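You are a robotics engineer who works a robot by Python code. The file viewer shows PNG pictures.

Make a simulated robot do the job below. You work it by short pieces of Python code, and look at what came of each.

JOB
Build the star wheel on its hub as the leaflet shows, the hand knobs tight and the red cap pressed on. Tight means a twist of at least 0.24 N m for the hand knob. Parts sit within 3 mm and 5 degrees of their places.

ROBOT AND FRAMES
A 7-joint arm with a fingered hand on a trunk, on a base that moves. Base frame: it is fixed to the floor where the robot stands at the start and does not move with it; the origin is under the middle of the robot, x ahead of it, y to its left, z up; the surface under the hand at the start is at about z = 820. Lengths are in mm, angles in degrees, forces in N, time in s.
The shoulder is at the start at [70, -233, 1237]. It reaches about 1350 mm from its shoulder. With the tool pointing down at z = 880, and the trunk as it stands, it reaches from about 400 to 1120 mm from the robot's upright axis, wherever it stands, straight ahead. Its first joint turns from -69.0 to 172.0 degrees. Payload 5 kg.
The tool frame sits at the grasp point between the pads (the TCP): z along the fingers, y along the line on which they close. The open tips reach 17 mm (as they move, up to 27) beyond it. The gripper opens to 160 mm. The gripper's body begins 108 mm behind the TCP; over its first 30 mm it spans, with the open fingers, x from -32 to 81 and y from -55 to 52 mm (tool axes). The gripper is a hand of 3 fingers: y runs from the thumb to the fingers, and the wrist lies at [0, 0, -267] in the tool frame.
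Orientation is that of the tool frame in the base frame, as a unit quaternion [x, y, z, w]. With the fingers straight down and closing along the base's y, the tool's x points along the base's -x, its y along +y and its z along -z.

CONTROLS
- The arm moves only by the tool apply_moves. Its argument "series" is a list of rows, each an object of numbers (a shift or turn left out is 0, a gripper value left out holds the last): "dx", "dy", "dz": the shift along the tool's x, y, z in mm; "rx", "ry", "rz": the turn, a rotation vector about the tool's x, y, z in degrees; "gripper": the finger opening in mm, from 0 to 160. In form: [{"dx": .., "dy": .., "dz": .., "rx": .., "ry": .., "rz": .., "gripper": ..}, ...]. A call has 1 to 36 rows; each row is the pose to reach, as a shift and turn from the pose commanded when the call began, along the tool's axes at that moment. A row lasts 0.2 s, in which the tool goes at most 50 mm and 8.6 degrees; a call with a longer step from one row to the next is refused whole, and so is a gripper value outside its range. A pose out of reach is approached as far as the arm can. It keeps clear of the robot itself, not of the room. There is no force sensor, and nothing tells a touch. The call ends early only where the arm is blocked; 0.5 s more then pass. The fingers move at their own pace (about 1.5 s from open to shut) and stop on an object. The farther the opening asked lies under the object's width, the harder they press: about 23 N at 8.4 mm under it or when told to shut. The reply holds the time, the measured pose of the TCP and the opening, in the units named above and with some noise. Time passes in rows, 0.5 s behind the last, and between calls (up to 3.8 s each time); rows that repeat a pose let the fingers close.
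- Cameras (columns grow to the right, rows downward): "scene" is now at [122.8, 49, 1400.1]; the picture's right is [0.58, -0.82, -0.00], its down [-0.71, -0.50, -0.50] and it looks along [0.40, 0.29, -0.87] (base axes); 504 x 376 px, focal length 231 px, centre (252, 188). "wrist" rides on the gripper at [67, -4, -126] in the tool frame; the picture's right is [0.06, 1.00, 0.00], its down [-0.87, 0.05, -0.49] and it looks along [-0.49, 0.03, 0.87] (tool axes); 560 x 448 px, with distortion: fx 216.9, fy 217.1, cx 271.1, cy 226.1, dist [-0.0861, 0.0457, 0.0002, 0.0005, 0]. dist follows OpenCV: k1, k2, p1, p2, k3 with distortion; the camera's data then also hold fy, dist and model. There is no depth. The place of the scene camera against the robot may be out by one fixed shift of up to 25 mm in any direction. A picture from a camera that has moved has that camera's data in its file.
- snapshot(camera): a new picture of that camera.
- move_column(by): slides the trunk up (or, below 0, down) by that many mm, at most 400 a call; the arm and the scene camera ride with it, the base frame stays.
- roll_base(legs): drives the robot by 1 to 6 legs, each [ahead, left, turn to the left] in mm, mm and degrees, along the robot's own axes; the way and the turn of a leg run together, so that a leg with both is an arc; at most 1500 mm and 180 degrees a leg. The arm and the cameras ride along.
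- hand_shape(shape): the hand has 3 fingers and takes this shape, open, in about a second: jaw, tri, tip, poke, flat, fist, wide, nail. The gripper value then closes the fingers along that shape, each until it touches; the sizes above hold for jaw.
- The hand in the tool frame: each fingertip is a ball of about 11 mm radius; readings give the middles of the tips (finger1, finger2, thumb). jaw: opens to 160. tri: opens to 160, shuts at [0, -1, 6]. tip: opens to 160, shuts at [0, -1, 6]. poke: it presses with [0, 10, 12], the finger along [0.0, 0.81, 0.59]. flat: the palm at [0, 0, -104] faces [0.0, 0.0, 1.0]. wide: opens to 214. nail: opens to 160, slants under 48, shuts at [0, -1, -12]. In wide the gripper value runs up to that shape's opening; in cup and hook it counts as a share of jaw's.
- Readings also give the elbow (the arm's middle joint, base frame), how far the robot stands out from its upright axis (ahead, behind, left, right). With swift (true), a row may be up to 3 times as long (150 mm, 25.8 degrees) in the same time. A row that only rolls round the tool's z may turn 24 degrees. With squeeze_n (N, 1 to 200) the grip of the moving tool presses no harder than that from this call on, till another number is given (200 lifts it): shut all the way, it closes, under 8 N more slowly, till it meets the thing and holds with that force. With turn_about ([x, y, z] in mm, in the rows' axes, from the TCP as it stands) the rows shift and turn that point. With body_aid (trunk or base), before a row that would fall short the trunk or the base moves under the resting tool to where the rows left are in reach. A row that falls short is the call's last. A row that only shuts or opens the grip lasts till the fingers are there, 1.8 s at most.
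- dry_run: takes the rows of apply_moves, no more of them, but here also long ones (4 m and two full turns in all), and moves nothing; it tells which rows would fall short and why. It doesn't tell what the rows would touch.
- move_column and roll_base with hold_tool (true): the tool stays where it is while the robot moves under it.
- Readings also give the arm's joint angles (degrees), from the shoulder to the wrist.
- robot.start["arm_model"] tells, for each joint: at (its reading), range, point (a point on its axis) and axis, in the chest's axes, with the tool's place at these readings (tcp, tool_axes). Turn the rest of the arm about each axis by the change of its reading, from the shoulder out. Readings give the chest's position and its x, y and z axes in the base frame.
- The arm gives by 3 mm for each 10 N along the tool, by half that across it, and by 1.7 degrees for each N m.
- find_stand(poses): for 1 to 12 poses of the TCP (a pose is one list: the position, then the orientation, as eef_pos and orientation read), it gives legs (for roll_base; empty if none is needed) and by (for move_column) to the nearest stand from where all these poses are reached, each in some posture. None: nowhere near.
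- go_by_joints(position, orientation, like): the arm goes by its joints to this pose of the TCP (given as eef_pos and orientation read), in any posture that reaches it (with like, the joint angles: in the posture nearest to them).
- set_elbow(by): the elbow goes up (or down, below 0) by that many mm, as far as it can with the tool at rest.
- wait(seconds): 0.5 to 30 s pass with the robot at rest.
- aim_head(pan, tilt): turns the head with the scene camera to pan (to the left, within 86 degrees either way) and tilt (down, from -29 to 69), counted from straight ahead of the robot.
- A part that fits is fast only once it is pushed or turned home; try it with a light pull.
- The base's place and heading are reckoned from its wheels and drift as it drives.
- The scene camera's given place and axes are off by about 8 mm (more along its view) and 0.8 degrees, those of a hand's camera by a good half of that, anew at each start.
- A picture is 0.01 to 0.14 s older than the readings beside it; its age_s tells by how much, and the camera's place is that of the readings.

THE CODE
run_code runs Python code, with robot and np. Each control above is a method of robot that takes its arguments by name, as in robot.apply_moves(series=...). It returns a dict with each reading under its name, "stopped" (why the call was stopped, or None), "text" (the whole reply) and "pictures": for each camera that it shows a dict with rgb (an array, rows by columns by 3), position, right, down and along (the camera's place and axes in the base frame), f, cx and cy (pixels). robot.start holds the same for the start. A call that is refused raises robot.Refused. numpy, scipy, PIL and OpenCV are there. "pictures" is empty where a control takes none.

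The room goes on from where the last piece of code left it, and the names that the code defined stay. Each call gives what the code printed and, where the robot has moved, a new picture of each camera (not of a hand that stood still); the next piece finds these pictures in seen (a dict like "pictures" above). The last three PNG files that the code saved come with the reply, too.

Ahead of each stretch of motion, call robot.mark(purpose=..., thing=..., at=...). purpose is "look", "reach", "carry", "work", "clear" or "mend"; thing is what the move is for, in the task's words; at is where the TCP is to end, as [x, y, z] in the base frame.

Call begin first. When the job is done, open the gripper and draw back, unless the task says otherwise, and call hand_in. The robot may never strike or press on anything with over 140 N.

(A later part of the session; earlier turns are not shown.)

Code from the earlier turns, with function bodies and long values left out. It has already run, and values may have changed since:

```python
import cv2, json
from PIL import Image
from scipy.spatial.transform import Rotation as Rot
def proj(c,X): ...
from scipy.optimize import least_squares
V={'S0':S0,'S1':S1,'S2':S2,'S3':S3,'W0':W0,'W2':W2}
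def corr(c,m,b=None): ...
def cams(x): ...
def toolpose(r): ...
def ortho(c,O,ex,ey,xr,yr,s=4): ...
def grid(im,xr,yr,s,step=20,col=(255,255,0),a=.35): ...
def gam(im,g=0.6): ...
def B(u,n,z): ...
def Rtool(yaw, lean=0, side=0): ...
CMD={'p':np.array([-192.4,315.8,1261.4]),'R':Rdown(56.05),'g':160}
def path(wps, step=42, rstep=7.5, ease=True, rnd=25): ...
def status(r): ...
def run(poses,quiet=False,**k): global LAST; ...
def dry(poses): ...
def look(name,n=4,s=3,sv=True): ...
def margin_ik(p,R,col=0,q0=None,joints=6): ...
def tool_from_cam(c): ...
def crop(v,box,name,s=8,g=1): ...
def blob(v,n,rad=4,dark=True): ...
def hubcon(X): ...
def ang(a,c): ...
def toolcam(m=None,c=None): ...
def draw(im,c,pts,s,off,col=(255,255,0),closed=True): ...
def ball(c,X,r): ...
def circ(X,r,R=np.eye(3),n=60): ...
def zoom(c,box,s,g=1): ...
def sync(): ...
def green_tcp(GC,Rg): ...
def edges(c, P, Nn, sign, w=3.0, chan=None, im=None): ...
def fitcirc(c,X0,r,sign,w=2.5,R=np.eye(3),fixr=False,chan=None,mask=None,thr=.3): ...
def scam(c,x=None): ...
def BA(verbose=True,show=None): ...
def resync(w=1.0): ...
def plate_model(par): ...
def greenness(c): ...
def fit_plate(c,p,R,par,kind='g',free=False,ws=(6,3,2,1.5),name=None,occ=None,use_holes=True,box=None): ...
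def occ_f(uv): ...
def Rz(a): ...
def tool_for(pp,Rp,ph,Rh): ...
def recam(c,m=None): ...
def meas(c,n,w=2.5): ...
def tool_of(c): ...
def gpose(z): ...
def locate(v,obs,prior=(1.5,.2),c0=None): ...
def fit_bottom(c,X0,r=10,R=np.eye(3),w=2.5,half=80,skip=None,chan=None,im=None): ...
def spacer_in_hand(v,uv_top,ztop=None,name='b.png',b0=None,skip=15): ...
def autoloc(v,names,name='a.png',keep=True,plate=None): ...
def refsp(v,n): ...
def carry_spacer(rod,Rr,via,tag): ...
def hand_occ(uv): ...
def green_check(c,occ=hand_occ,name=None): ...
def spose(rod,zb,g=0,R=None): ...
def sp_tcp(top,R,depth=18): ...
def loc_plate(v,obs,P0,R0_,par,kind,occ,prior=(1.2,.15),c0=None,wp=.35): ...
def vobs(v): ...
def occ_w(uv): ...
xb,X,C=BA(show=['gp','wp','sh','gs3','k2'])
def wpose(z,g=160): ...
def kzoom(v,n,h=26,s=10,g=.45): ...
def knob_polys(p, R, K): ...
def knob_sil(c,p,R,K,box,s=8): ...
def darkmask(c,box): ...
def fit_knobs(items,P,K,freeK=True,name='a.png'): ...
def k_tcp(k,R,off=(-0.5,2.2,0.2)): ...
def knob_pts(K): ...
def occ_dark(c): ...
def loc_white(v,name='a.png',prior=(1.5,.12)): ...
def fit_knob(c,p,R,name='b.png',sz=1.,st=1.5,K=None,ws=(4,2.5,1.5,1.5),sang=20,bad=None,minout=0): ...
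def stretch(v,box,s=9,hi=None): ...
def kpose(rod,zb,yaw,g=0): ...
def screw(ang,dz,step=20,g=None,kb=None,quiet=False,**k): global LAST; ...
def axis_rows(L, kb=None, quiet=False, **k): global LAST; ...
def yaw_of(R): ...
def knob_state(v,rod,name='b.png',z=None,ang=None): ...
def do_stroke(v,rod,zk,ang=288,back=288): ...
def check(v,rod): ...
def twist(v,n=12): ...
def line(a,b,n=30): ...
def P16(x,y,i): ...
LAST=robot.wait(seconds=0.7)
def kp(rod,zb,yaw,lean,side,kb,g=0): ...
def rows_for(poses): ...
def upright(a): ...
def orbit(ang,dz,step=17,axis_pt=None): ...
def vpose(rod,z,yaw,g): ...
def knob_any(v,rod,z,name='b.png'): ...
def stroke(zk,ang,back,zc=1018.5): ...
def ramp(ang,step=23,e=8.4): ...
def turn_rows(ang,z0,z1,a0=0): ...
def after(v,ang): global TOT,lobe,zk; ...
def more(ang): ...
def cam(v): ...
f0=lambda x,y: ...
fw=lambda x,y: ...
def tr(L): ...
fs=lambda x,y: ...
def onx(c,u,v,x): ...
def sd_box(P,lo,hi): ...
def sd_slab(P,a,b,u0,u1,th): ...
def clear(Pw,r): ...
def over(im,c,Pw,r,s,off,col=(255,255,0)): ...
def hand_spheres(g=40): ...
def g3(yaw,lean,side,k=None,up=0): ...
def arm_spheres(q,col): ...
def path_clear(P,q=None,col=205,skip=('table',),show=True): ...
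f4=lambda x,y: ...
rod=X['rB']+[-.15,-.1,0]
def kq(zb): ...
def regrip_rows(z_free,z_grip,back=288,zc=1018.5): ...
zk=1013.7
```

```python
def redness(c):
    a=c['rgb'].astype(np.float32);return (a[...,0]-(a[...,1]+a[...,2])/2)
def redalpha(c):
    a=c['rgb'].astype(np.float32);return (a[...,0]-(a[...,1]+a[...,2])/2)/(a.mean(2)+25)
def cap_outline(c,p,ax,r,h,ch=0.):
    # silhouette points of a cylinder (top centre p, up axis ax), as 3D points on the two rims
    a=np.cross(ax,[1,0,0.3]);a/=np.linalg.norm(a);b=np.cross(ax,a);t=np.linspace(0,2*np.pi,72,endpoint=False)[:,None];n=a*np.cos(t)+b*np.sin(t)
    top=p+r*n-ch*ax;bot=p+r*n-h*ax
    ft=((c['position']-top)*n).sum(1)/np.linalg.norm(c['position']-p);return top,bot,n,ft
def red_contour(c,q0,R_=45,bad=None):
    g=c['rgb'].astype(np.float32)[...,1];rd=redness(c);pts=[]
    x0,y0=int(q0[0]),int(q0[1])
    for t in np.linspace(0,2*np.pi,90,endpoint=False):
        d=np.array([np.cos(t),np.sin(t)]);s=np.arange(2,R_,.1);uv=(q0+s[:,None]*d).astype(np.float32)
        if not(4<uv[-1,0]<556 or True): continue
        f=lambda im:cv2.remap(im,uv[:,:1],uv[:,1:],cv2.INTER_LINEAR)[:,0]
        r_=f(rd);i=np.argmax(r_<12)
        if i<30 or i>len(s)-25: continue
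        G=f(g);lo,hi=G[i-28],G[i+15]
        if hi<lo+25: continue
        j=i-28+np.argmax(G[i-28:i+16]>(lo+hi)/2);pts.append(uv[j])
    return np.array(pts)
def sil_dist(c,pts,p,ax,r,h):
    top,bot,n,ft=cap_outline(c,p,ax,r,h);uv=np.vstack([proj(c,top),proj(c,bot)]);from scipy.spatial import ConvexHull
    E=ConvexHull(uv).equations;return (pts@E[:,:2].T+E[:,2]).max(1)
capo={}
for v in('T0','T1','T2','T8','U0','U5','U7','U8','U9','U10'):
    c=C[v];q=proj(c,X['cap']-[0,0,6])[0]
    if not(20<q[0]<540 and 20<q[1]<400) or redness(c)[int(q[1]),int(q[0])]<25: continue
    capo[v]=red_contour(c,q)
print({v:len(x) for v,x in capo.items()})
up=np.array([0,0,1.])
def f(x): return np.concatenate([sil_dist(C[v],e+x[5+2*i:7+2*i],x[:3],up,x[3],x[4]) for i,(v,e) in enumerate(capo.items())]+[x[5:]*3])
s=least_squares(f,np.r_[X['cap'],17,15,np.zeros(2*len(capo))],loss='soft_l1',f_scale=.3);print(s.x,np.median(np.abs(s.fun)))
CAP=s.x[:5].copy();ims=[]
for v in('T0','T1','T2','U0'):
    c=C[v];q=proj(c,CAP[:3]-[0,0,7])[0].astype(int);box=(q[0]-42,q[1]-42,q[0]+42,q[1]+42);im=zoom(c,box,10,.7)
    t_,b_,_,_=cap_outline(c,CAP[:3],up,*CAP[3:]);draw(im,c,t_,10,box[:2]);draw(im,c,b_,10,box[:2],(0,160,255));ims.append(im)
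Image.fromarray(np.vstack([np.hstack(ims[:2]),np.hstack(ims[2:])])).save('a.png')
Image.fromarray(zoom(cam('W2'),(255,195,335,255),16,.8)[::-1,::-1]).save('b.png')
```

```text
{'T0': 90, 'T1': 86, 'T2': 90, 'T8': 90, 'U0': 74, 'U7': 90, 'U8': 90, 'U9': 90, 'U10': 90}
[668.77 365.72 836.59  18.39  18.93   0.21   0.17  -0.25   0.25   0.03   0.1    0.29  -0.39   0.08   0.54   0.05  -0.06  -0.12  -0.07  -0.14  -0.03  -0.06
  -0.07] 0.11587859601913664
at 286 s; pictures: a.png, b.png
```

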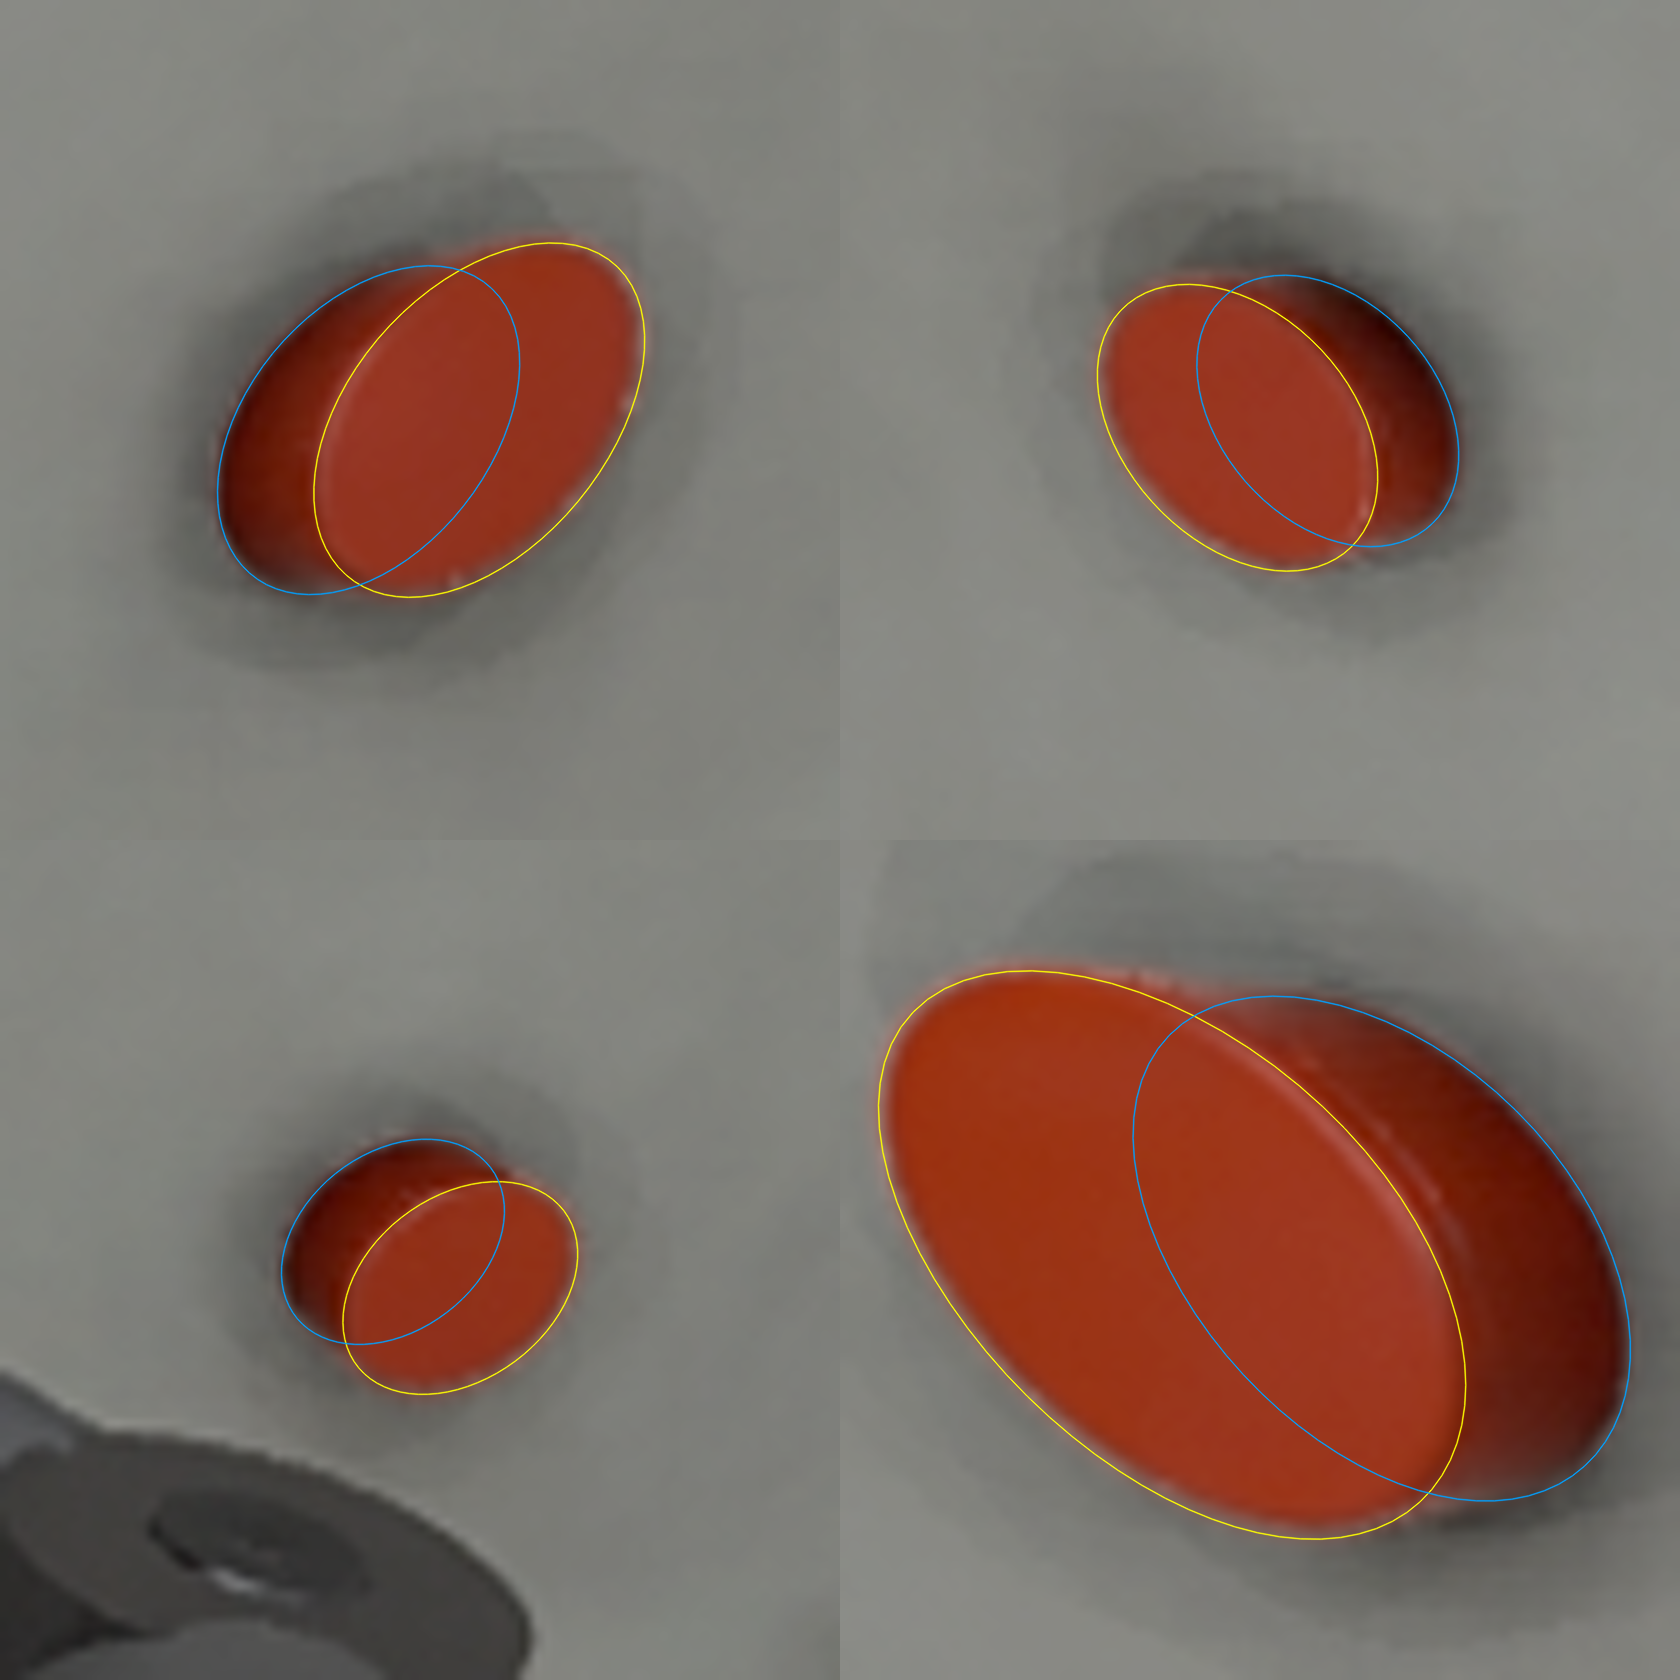

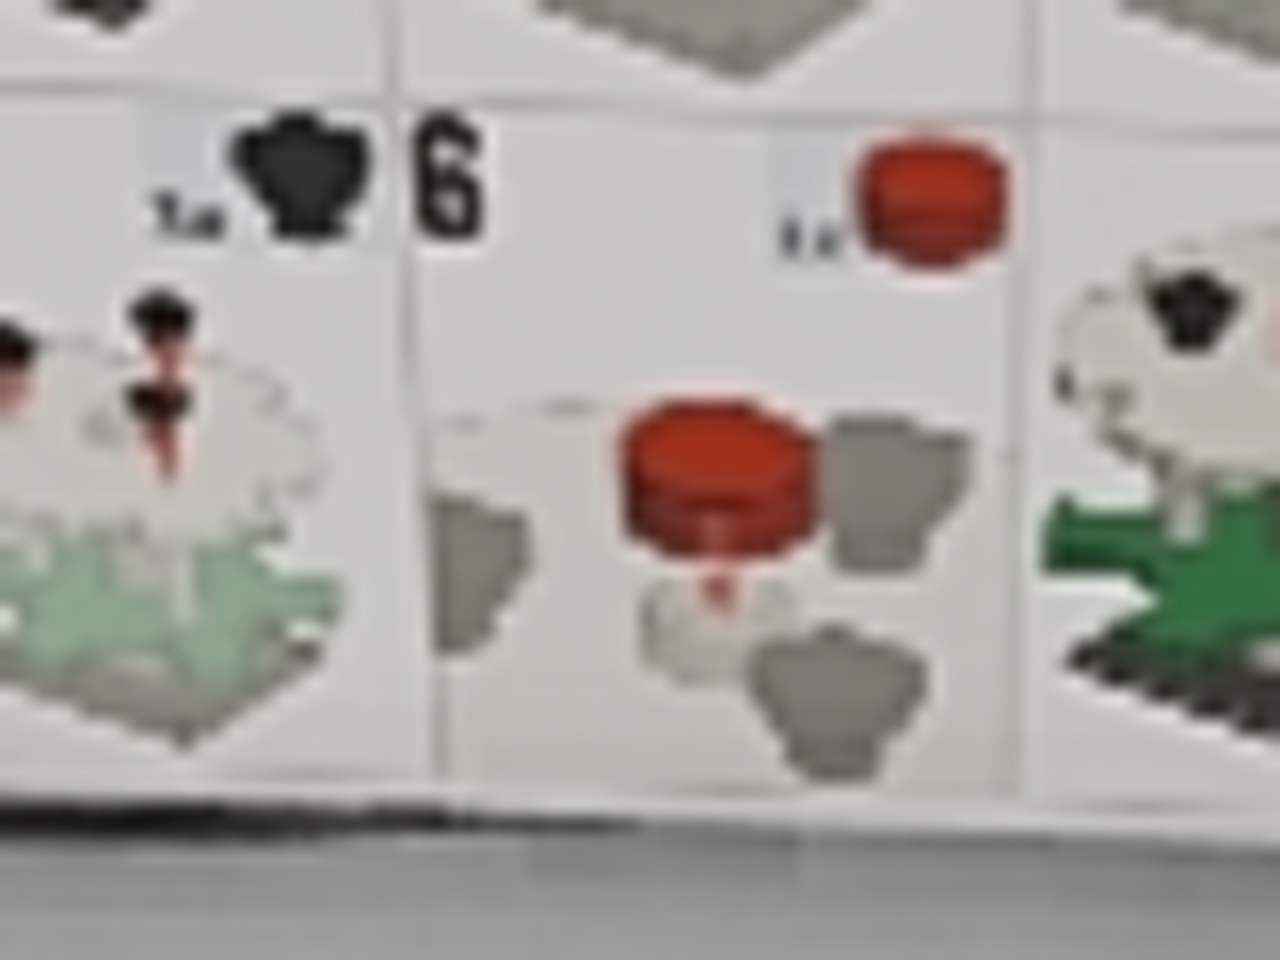

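```python
Rc=Rtool(87.8);cp=np.r_[CAP[:2],837.0];pg=cp-Rc@np.array([0,2.7,1.5])
p0=CMD['p'].copy()
w=[(p0+[0,0,14],None,36,10),(p0+[4,6,46],Rtool(26),40,25),(B(360,530,1055),Rtool(64),46),(pg+[-8,-14,110],Rtool(84),46),(pg+[0,0,30],Rc,46,30)]
P=path(w,step=44);print(len(P));txt=robot.dry_run(series=rows_for(P))['text'];print(txt)
mins=[min(v for a,v in clear(p+hand_spheres(g)[:,:3]@R.T,hand_spheres(g)[:,3]).items()) for p,R,g in P[2:]];print(np.round(mins))
def fit_cap(c,p,ax,free_ax=False,sz=.5,name='b.png',r=None,h=None,sel=None,st=2.):
    r=CAP[3] if r is None else r;h=CAP[4] if h is None else h
    e=red_contour(c,proj(c,p-ax*h/2)[0],60)
    if sel is not None: e=e[sel(e)]
    axx=lambda x:Rot.from_rotvec(np.radians([x[3],x[4],0])).apply(ax)
    s=least_squares(lambda x:np.r_[sil_dist(c,e,p+x[:3],axx(x),r,h)/.3,x[2]/sz,x[3:]/(st if free_ax else .02)],np.zeros(5),loss='soft_l1');x=s.x
    print(' cap n',len(e),'med',(np.median(np.abs(s.fun[:len(e)]))*.3).round(2),'delta',x);p,ax=p+x[:3],axx(x)
    if name:
        q=proj(c,p-ax*h/2)[0].astype(int);box=(q[0]-45,q[1]-45,q[0]+45,q[1]+45);im=zoom(c,box,11,.7);t_,b_,_,_=cap_outline(c,p,ax,r,h);draw(im,c,t_,11,box[:2]);draw(im,c,b_,11,box[:2],(0,160,255))
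        for q in (e-box[:2]+.5)*11-.5: cv2.circle(im,tuple(np.round(q).astype(int)),2,(0,255,0),-1)
        Image.fromarray(im).save(name)
    return p,ax
if 'every row' in txt and min(mins)>10:
    robot.mark(purpose='reach',thing='red cap',at=pg.round(1).tolist())
    run(P)
    c=look('Z0',n=8,sv=False);c=recam(c);C['Z0']=c;pt,Rt=tool_of(c);print('tool-cmd',pt-CMD['p'])
    try:
        pc,_=fit_cap(c,CAP[:3].copy(),up,sz=.3);print(pc,Rt.T@(pc-pt));fit_cap(c,pc,up,sz=5,name=None)
    except Exception as e_: print(e_)
```

```text
16
every row is in reach
fingertips at the last pose, as now bent (base frame): [[645.0, 352.0, 866.0], [646.0, 382.0, 866.0], [699.0, 365.0, 868.0]]
[17. 26. 27. 27. 27. 27. 21. 23. 44. 68. 81. 72. 45. 31.]
t 289.4 stopped None pos [671.8 366.4 872.1] err [0.33 0.78 3.6 ] rot err [ 0.16 -0.33 -0.15] grip 46.1 tips [[14.8, 33.3, 6.1], [-15.5, 32.0, 5.9], [-0.1, -34.6, 5.0]] 
 q [94.0, 36.3, -125.6, 87.6, -56.9, 3.9, 20.0] elbow [712.6, 3.7, 1465.1] chest [-31.6, -138.6, 1454.8]
tool-cmd [0.49 1.   3.06]
 cap n 59 med 0.2 delta [ 0.63 -0.47  0.25 -0.    0.  ]
[669.41 365.25 836.84] [ 1.56  2.63 34.71]
 cap n 59 med 0.17 delta [-0.01 -0.2   0.5  -0.    0.  ]
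at 289 s; pictures: scene, wrist, b.png
```

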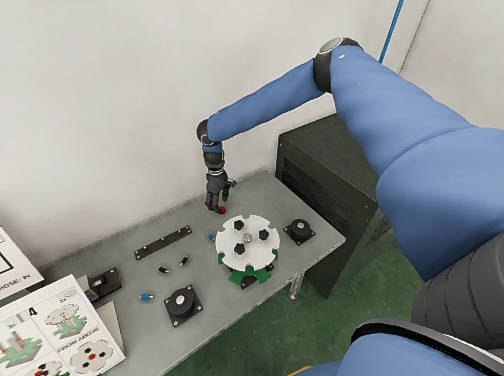

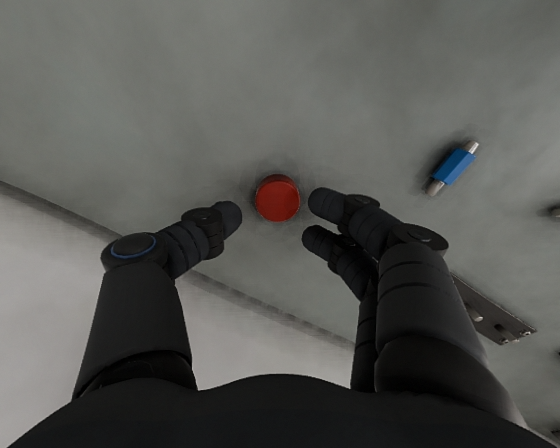

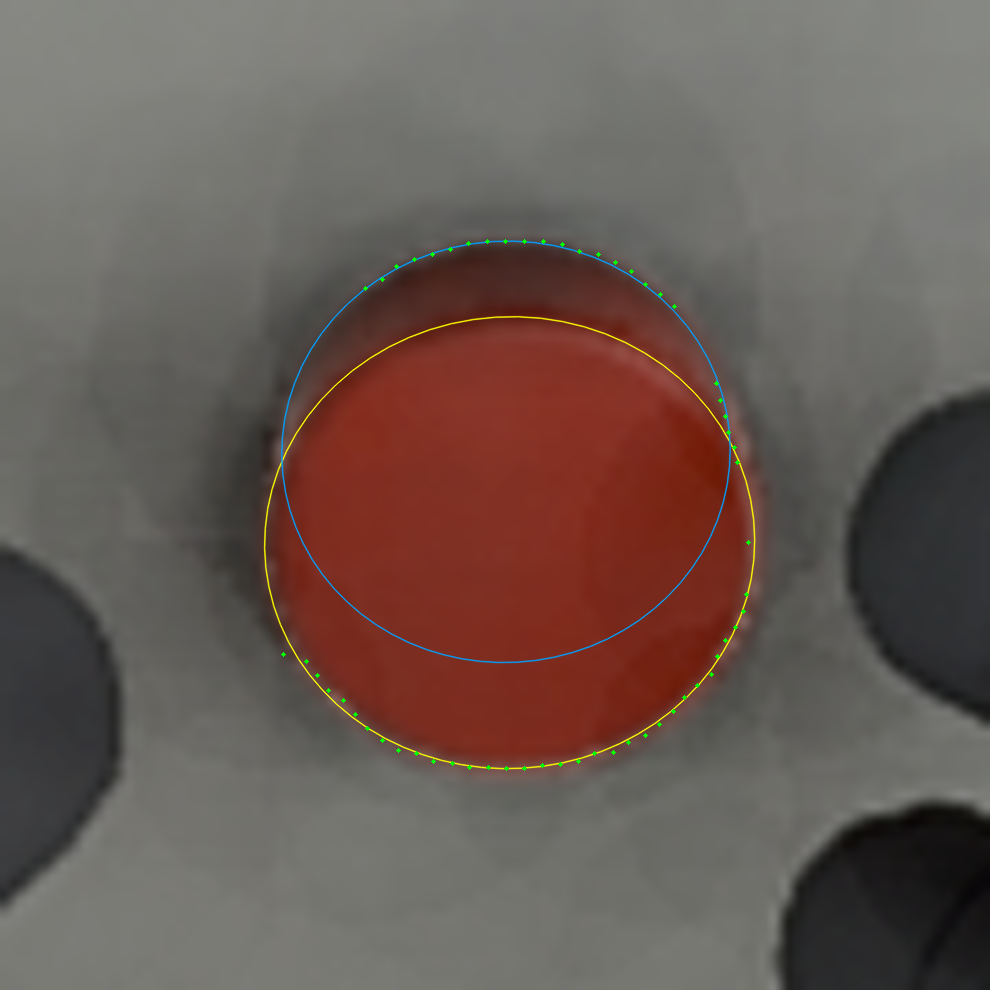

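```python
cp=np.array([669.1,365.3,837.0]);lag=np.array([.3,.8,2.5]);pg=cp-Rc@np.array([0,2.7,1.3])-lag
run(path([(pg,Rc,44)],step=9))
c=look('Z1',n=8,sv=False);c=recam(c);C['Z1']=c;pt,Rt=tool_of(c);print('tool-cmd',pt-CMD['p'])
def red_contour(c,q0,R_=45,frac=.5):
    rd=cv2.GaussianBlur(redness(c),(0,0),.5);g=c['rgb'].astype(np.float32)[...,1];pts=[]
    for t in np.linspace(0,2*np.pi,90,endpoint=False):
        d=np.array([np.cos(t),np.sin(t)]);s=np.arange(2,R_,.1);uv=(q0+s[:,None]*d).astype(np.float32)
        f=lambda im:cv2.remap(im,uv[:,:1],uv[:,1:],cv2.INTER_LINEAR)[:,0]
        r_=f(rd);i=np.argmax(r_<5)
        if i<40 or i>len(s)-25: continue
        G=f(g);lo,hi=G[i-34],G[i+12]
        if hi<lo+25 or r_[i-34]<10: continue
        j=i-34+np.argmax(G[i-34:i+13]>(lo+hi)/2);pts.append(uv[j])
    return np.array(pts)
for sz in(.3,5):
    pc,_=fit_cap(c,cp.copy(),up,sz=sz);print(pc,Rt.T@(pc-pt))
```

```text
t 290.9 stopped None pos [672.3 363.8 838.9] err [ 0.8 -0.6  3.1] rot err [ 0.16 -0.33 -0.15] grip 43.6 tips [[14.8, 33.3, 6.1], [-15.7, 32.0, 6.5], [0.3, -32.5, 5.2]] 
 q [91.4, 35.8, -125.6, 85.9, -55.3, 2.8, 19.2] elbow [710.1, 11.1, 1443.3] chest [-31.7, -138.7, 1454.8]
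tool-cmd [-0.15 -2.08  2.87]
 cap n 32 med 0.16 delta [ 0.29 -1.69 -0.27  0.    0.  ]
[669.39 363.61 836.73] [-1.21  2.02  1.93]
 cap n 32 med 0.14 delta [ 0.29 -1.56 -0.52  0.    0.  ]
[669.39 363.74 836.48] [-1.34  2.02  2.19]
at 291 s; pictures: scene, wrist, b.png
```

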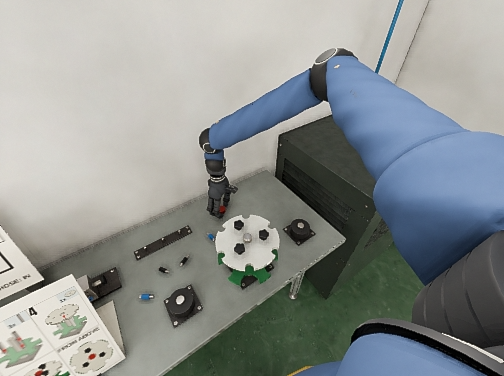

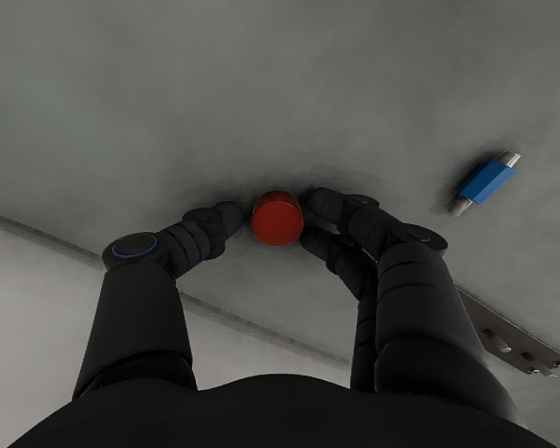

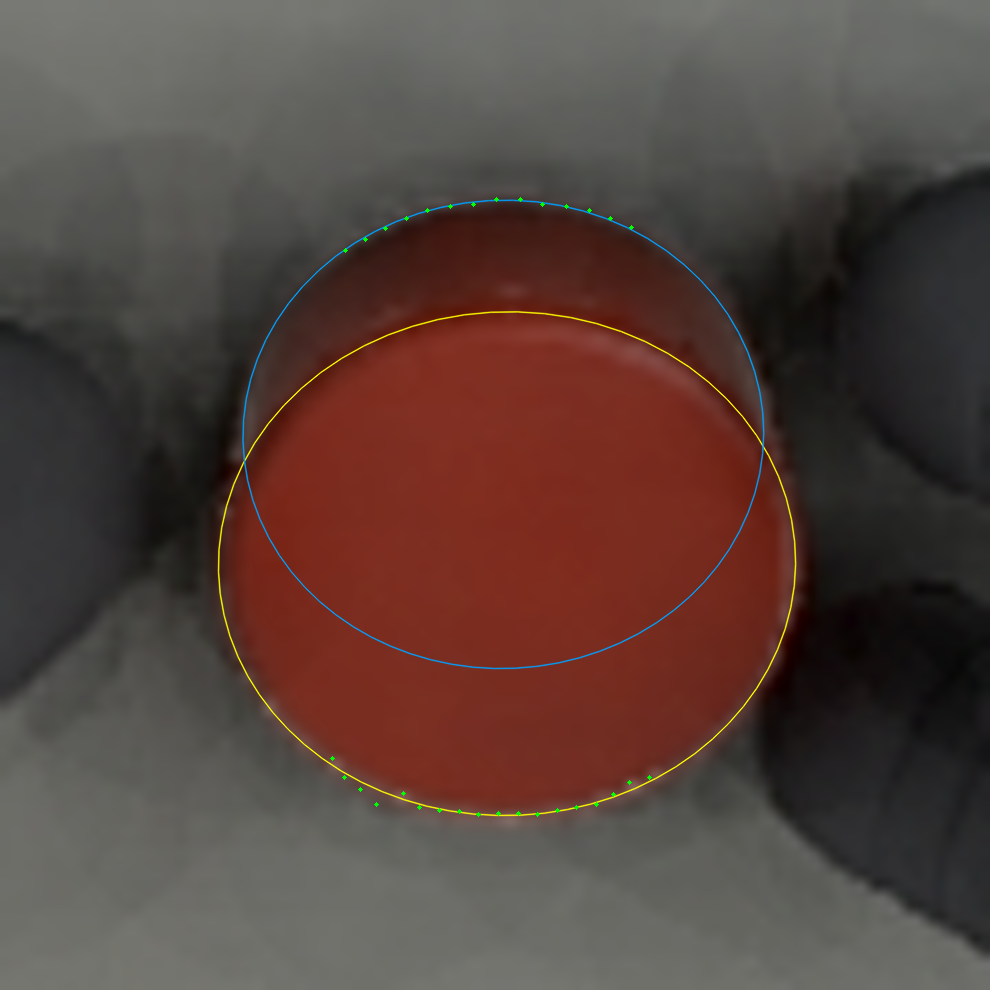

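```python
pn=CMD['p']+Rc@np.array([-1.0,-.3,.8])
run([(pn,Rc,44),(pn,Rc,0),(pn,Rc,0)])
c=look('Z2',n=8,sv=False);c=recam(c);C['Z2']=c;pt,Rt=tool_of(c);print('tool-cmd',pt-CMD['p'])
pc,_=fit_cap(c,pc.copy(),up,sz=.7);print(pc,Rt.T@(pc-pt));CT=Rt.T@(pc-pt);CA=Rt.T@up
Image.fromarray(np.hstack([zoom(V[v],(235,175,325,260),10,.55) for v in('Z1','Z2')])).save('a.png')
```

```text
t 292.4 stopped None pos [672.4 365.2 839.5] err [ 0.56 -0.18  4.5 ] rot err [ 0.16 -0.33 -0.15] grip 28.5 tips [[15.6, 23.6, 5.9], [-14.9, 23.8, 6.6], [-0.2, -23.3, 4.6]] 
 q [91.4, 35.7, -125.6, 85.6, -55.2, 2.9, 19.1] elbow [709.1, 12.5, 1444.8] chest [-31.7, -138.7, 1454.7]
tool-cmd [1.24 0.2  1.39]
 cap n 24 med 0.13 delta [ 2.15  2.42 -1.41 -0.   -0.  ]
[671.54 366.17 835.06] [-0.52  1.56  1.32]
at 292 s; pictures: scene, wrist, b.png, a.png
```

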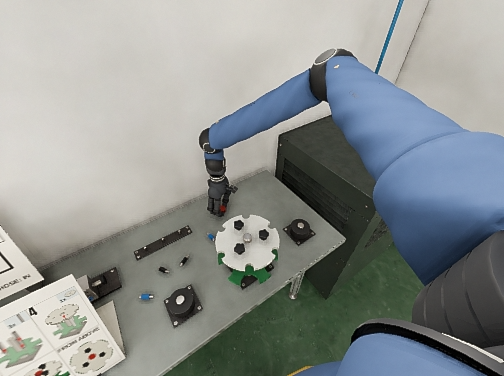

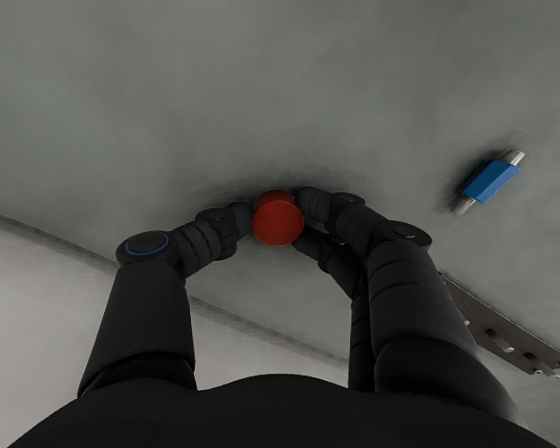

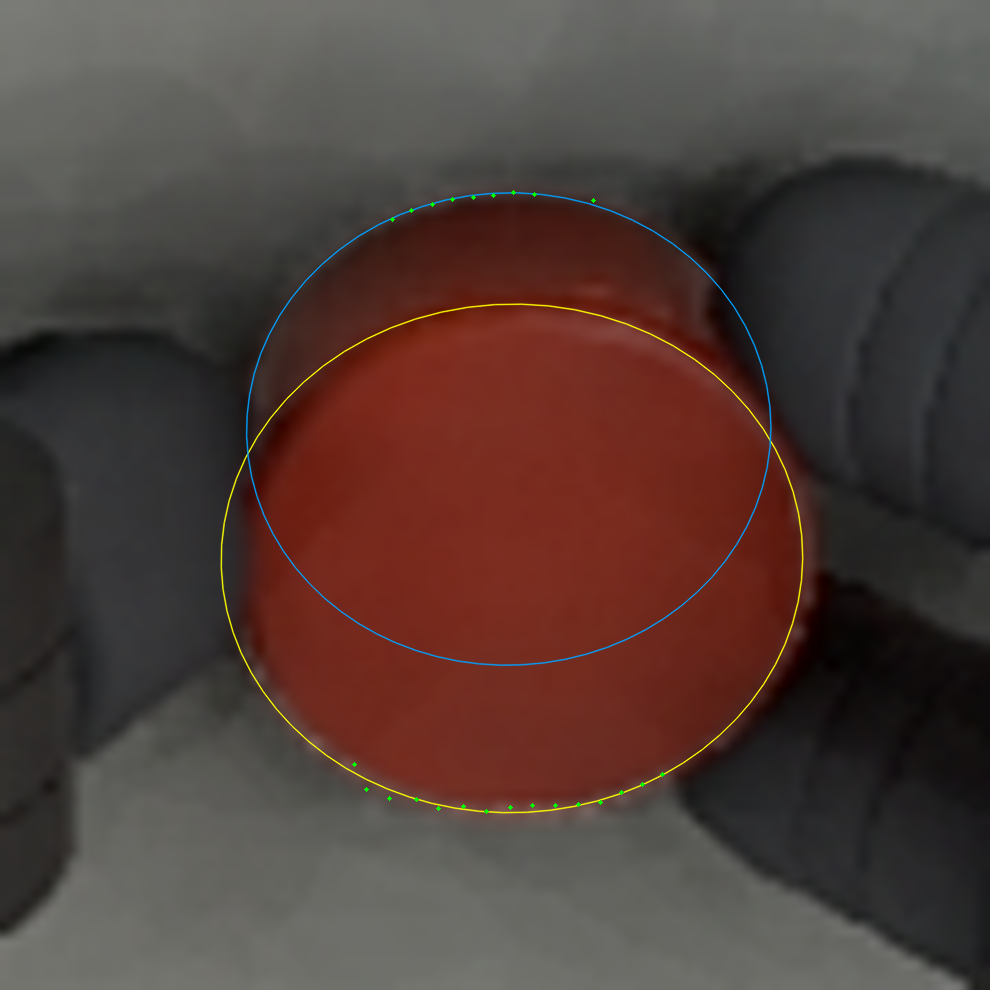

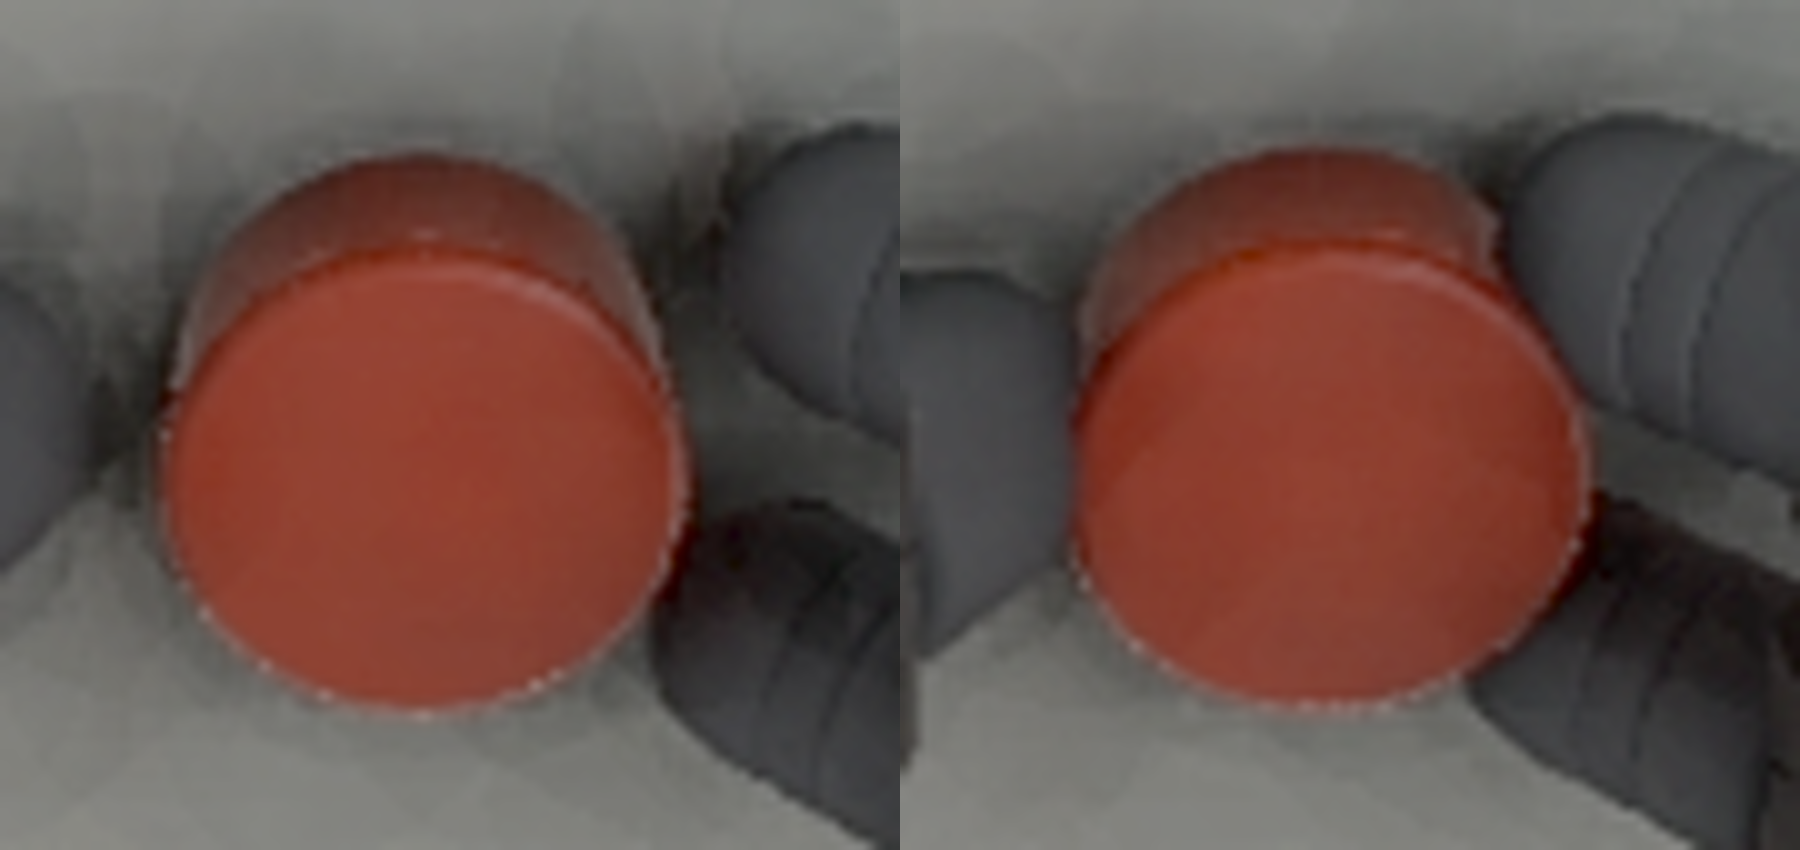

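```python
CT=np.array([-.5,2.4,1.6]);sh=X['sh'].copy();print(sh)
def cpose(ztop,g=0,lag=np.zeros(3)): return (np.r_[sh[:2],ztop]-Rc@CT-lag,Rc,g)
p0=CMD['p'].copy()
w=[(p0+[0,0,18],None,0,16),(p0+[-18,-24,130],None,0),(B(362,520,1052),None,0),(cpose(1052)[0]+[8,12,0],None,0),cpose(1040),cpose(1020)+(13,)]
P=path(w,step=44);print(len(P));txt=robot.dry_run(series=rows_for(P))['text'];print(txt)
if 'every row' in txt:
    robot.mark(purpose='carry',thing='red cap',at=cpose(1006)[0].round(1).tolist())
    run(P)
    c=look('Z3',n=8);pt,Rt=loc_white('Z3','a.png');c=C['Z3']
    pc,ax_=fit_cap(c,pt+Rt@CT,Rt@CA,sz=.5);print(pc-sh,Rt.T@(pc-pt))
    pc,ax_=fit_cap(c,pt+Rt@CT,Rt@CA,True,sz=.5,name=None);print(pc-sh,ax_,pc-18*ax_-sh)
```

```text
[478.52 147.14 999.38]
14
every row is in reach
fingertips at the last pose, as now bent (base frame): [[456.0, 133.0, 1017.0], [457.0, 163.0, 1017.0], [505.0, 146.0, 1019.0]]
t 295.6 stopped None pos [ 482.3  146.6 1023.8] err [1.4  0.05 2.2 ] rot err [ 0.16 -0.17 -0.23] grip 28.6 tips [[15.6, 23.6, 5.9], [-14.9, 23.8, 6.6], [-0.2, -23.3, 4.6]] 
 q [107.4, 51.3, -123.1, 134.4, -68.7, -5.8, 47.4] elbow [742.7, -145.2, 1547.8] chest [-31.5, -140.3, 1452.6]
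 loc Z3 [-0.62 -0.9  -0.58  0.12  0.03 -0.07] n 116 med 0.1 {}
 tool-cmd [ 1.39 -1.07  2.36] [ 0.02 -0.08 -0.01]
 cap n 24 med 0.13 delta [ 0.16 -0.52  1.17  0.   -0.  ]
[ 1.55 -1.59 24.14] [0.01 2.22 0.43]
 cap n 24 med 0.09 delta [-0.09 -0.28  0.64  0.65 -2.68]
[ 1.3  -1.35 23.62] [-0.04 -0.01  1.  ] [ 2.08 -1.19  5.63]
at 296 s; pictures: scene, wrist, Z3.png, a.png, b.png
```

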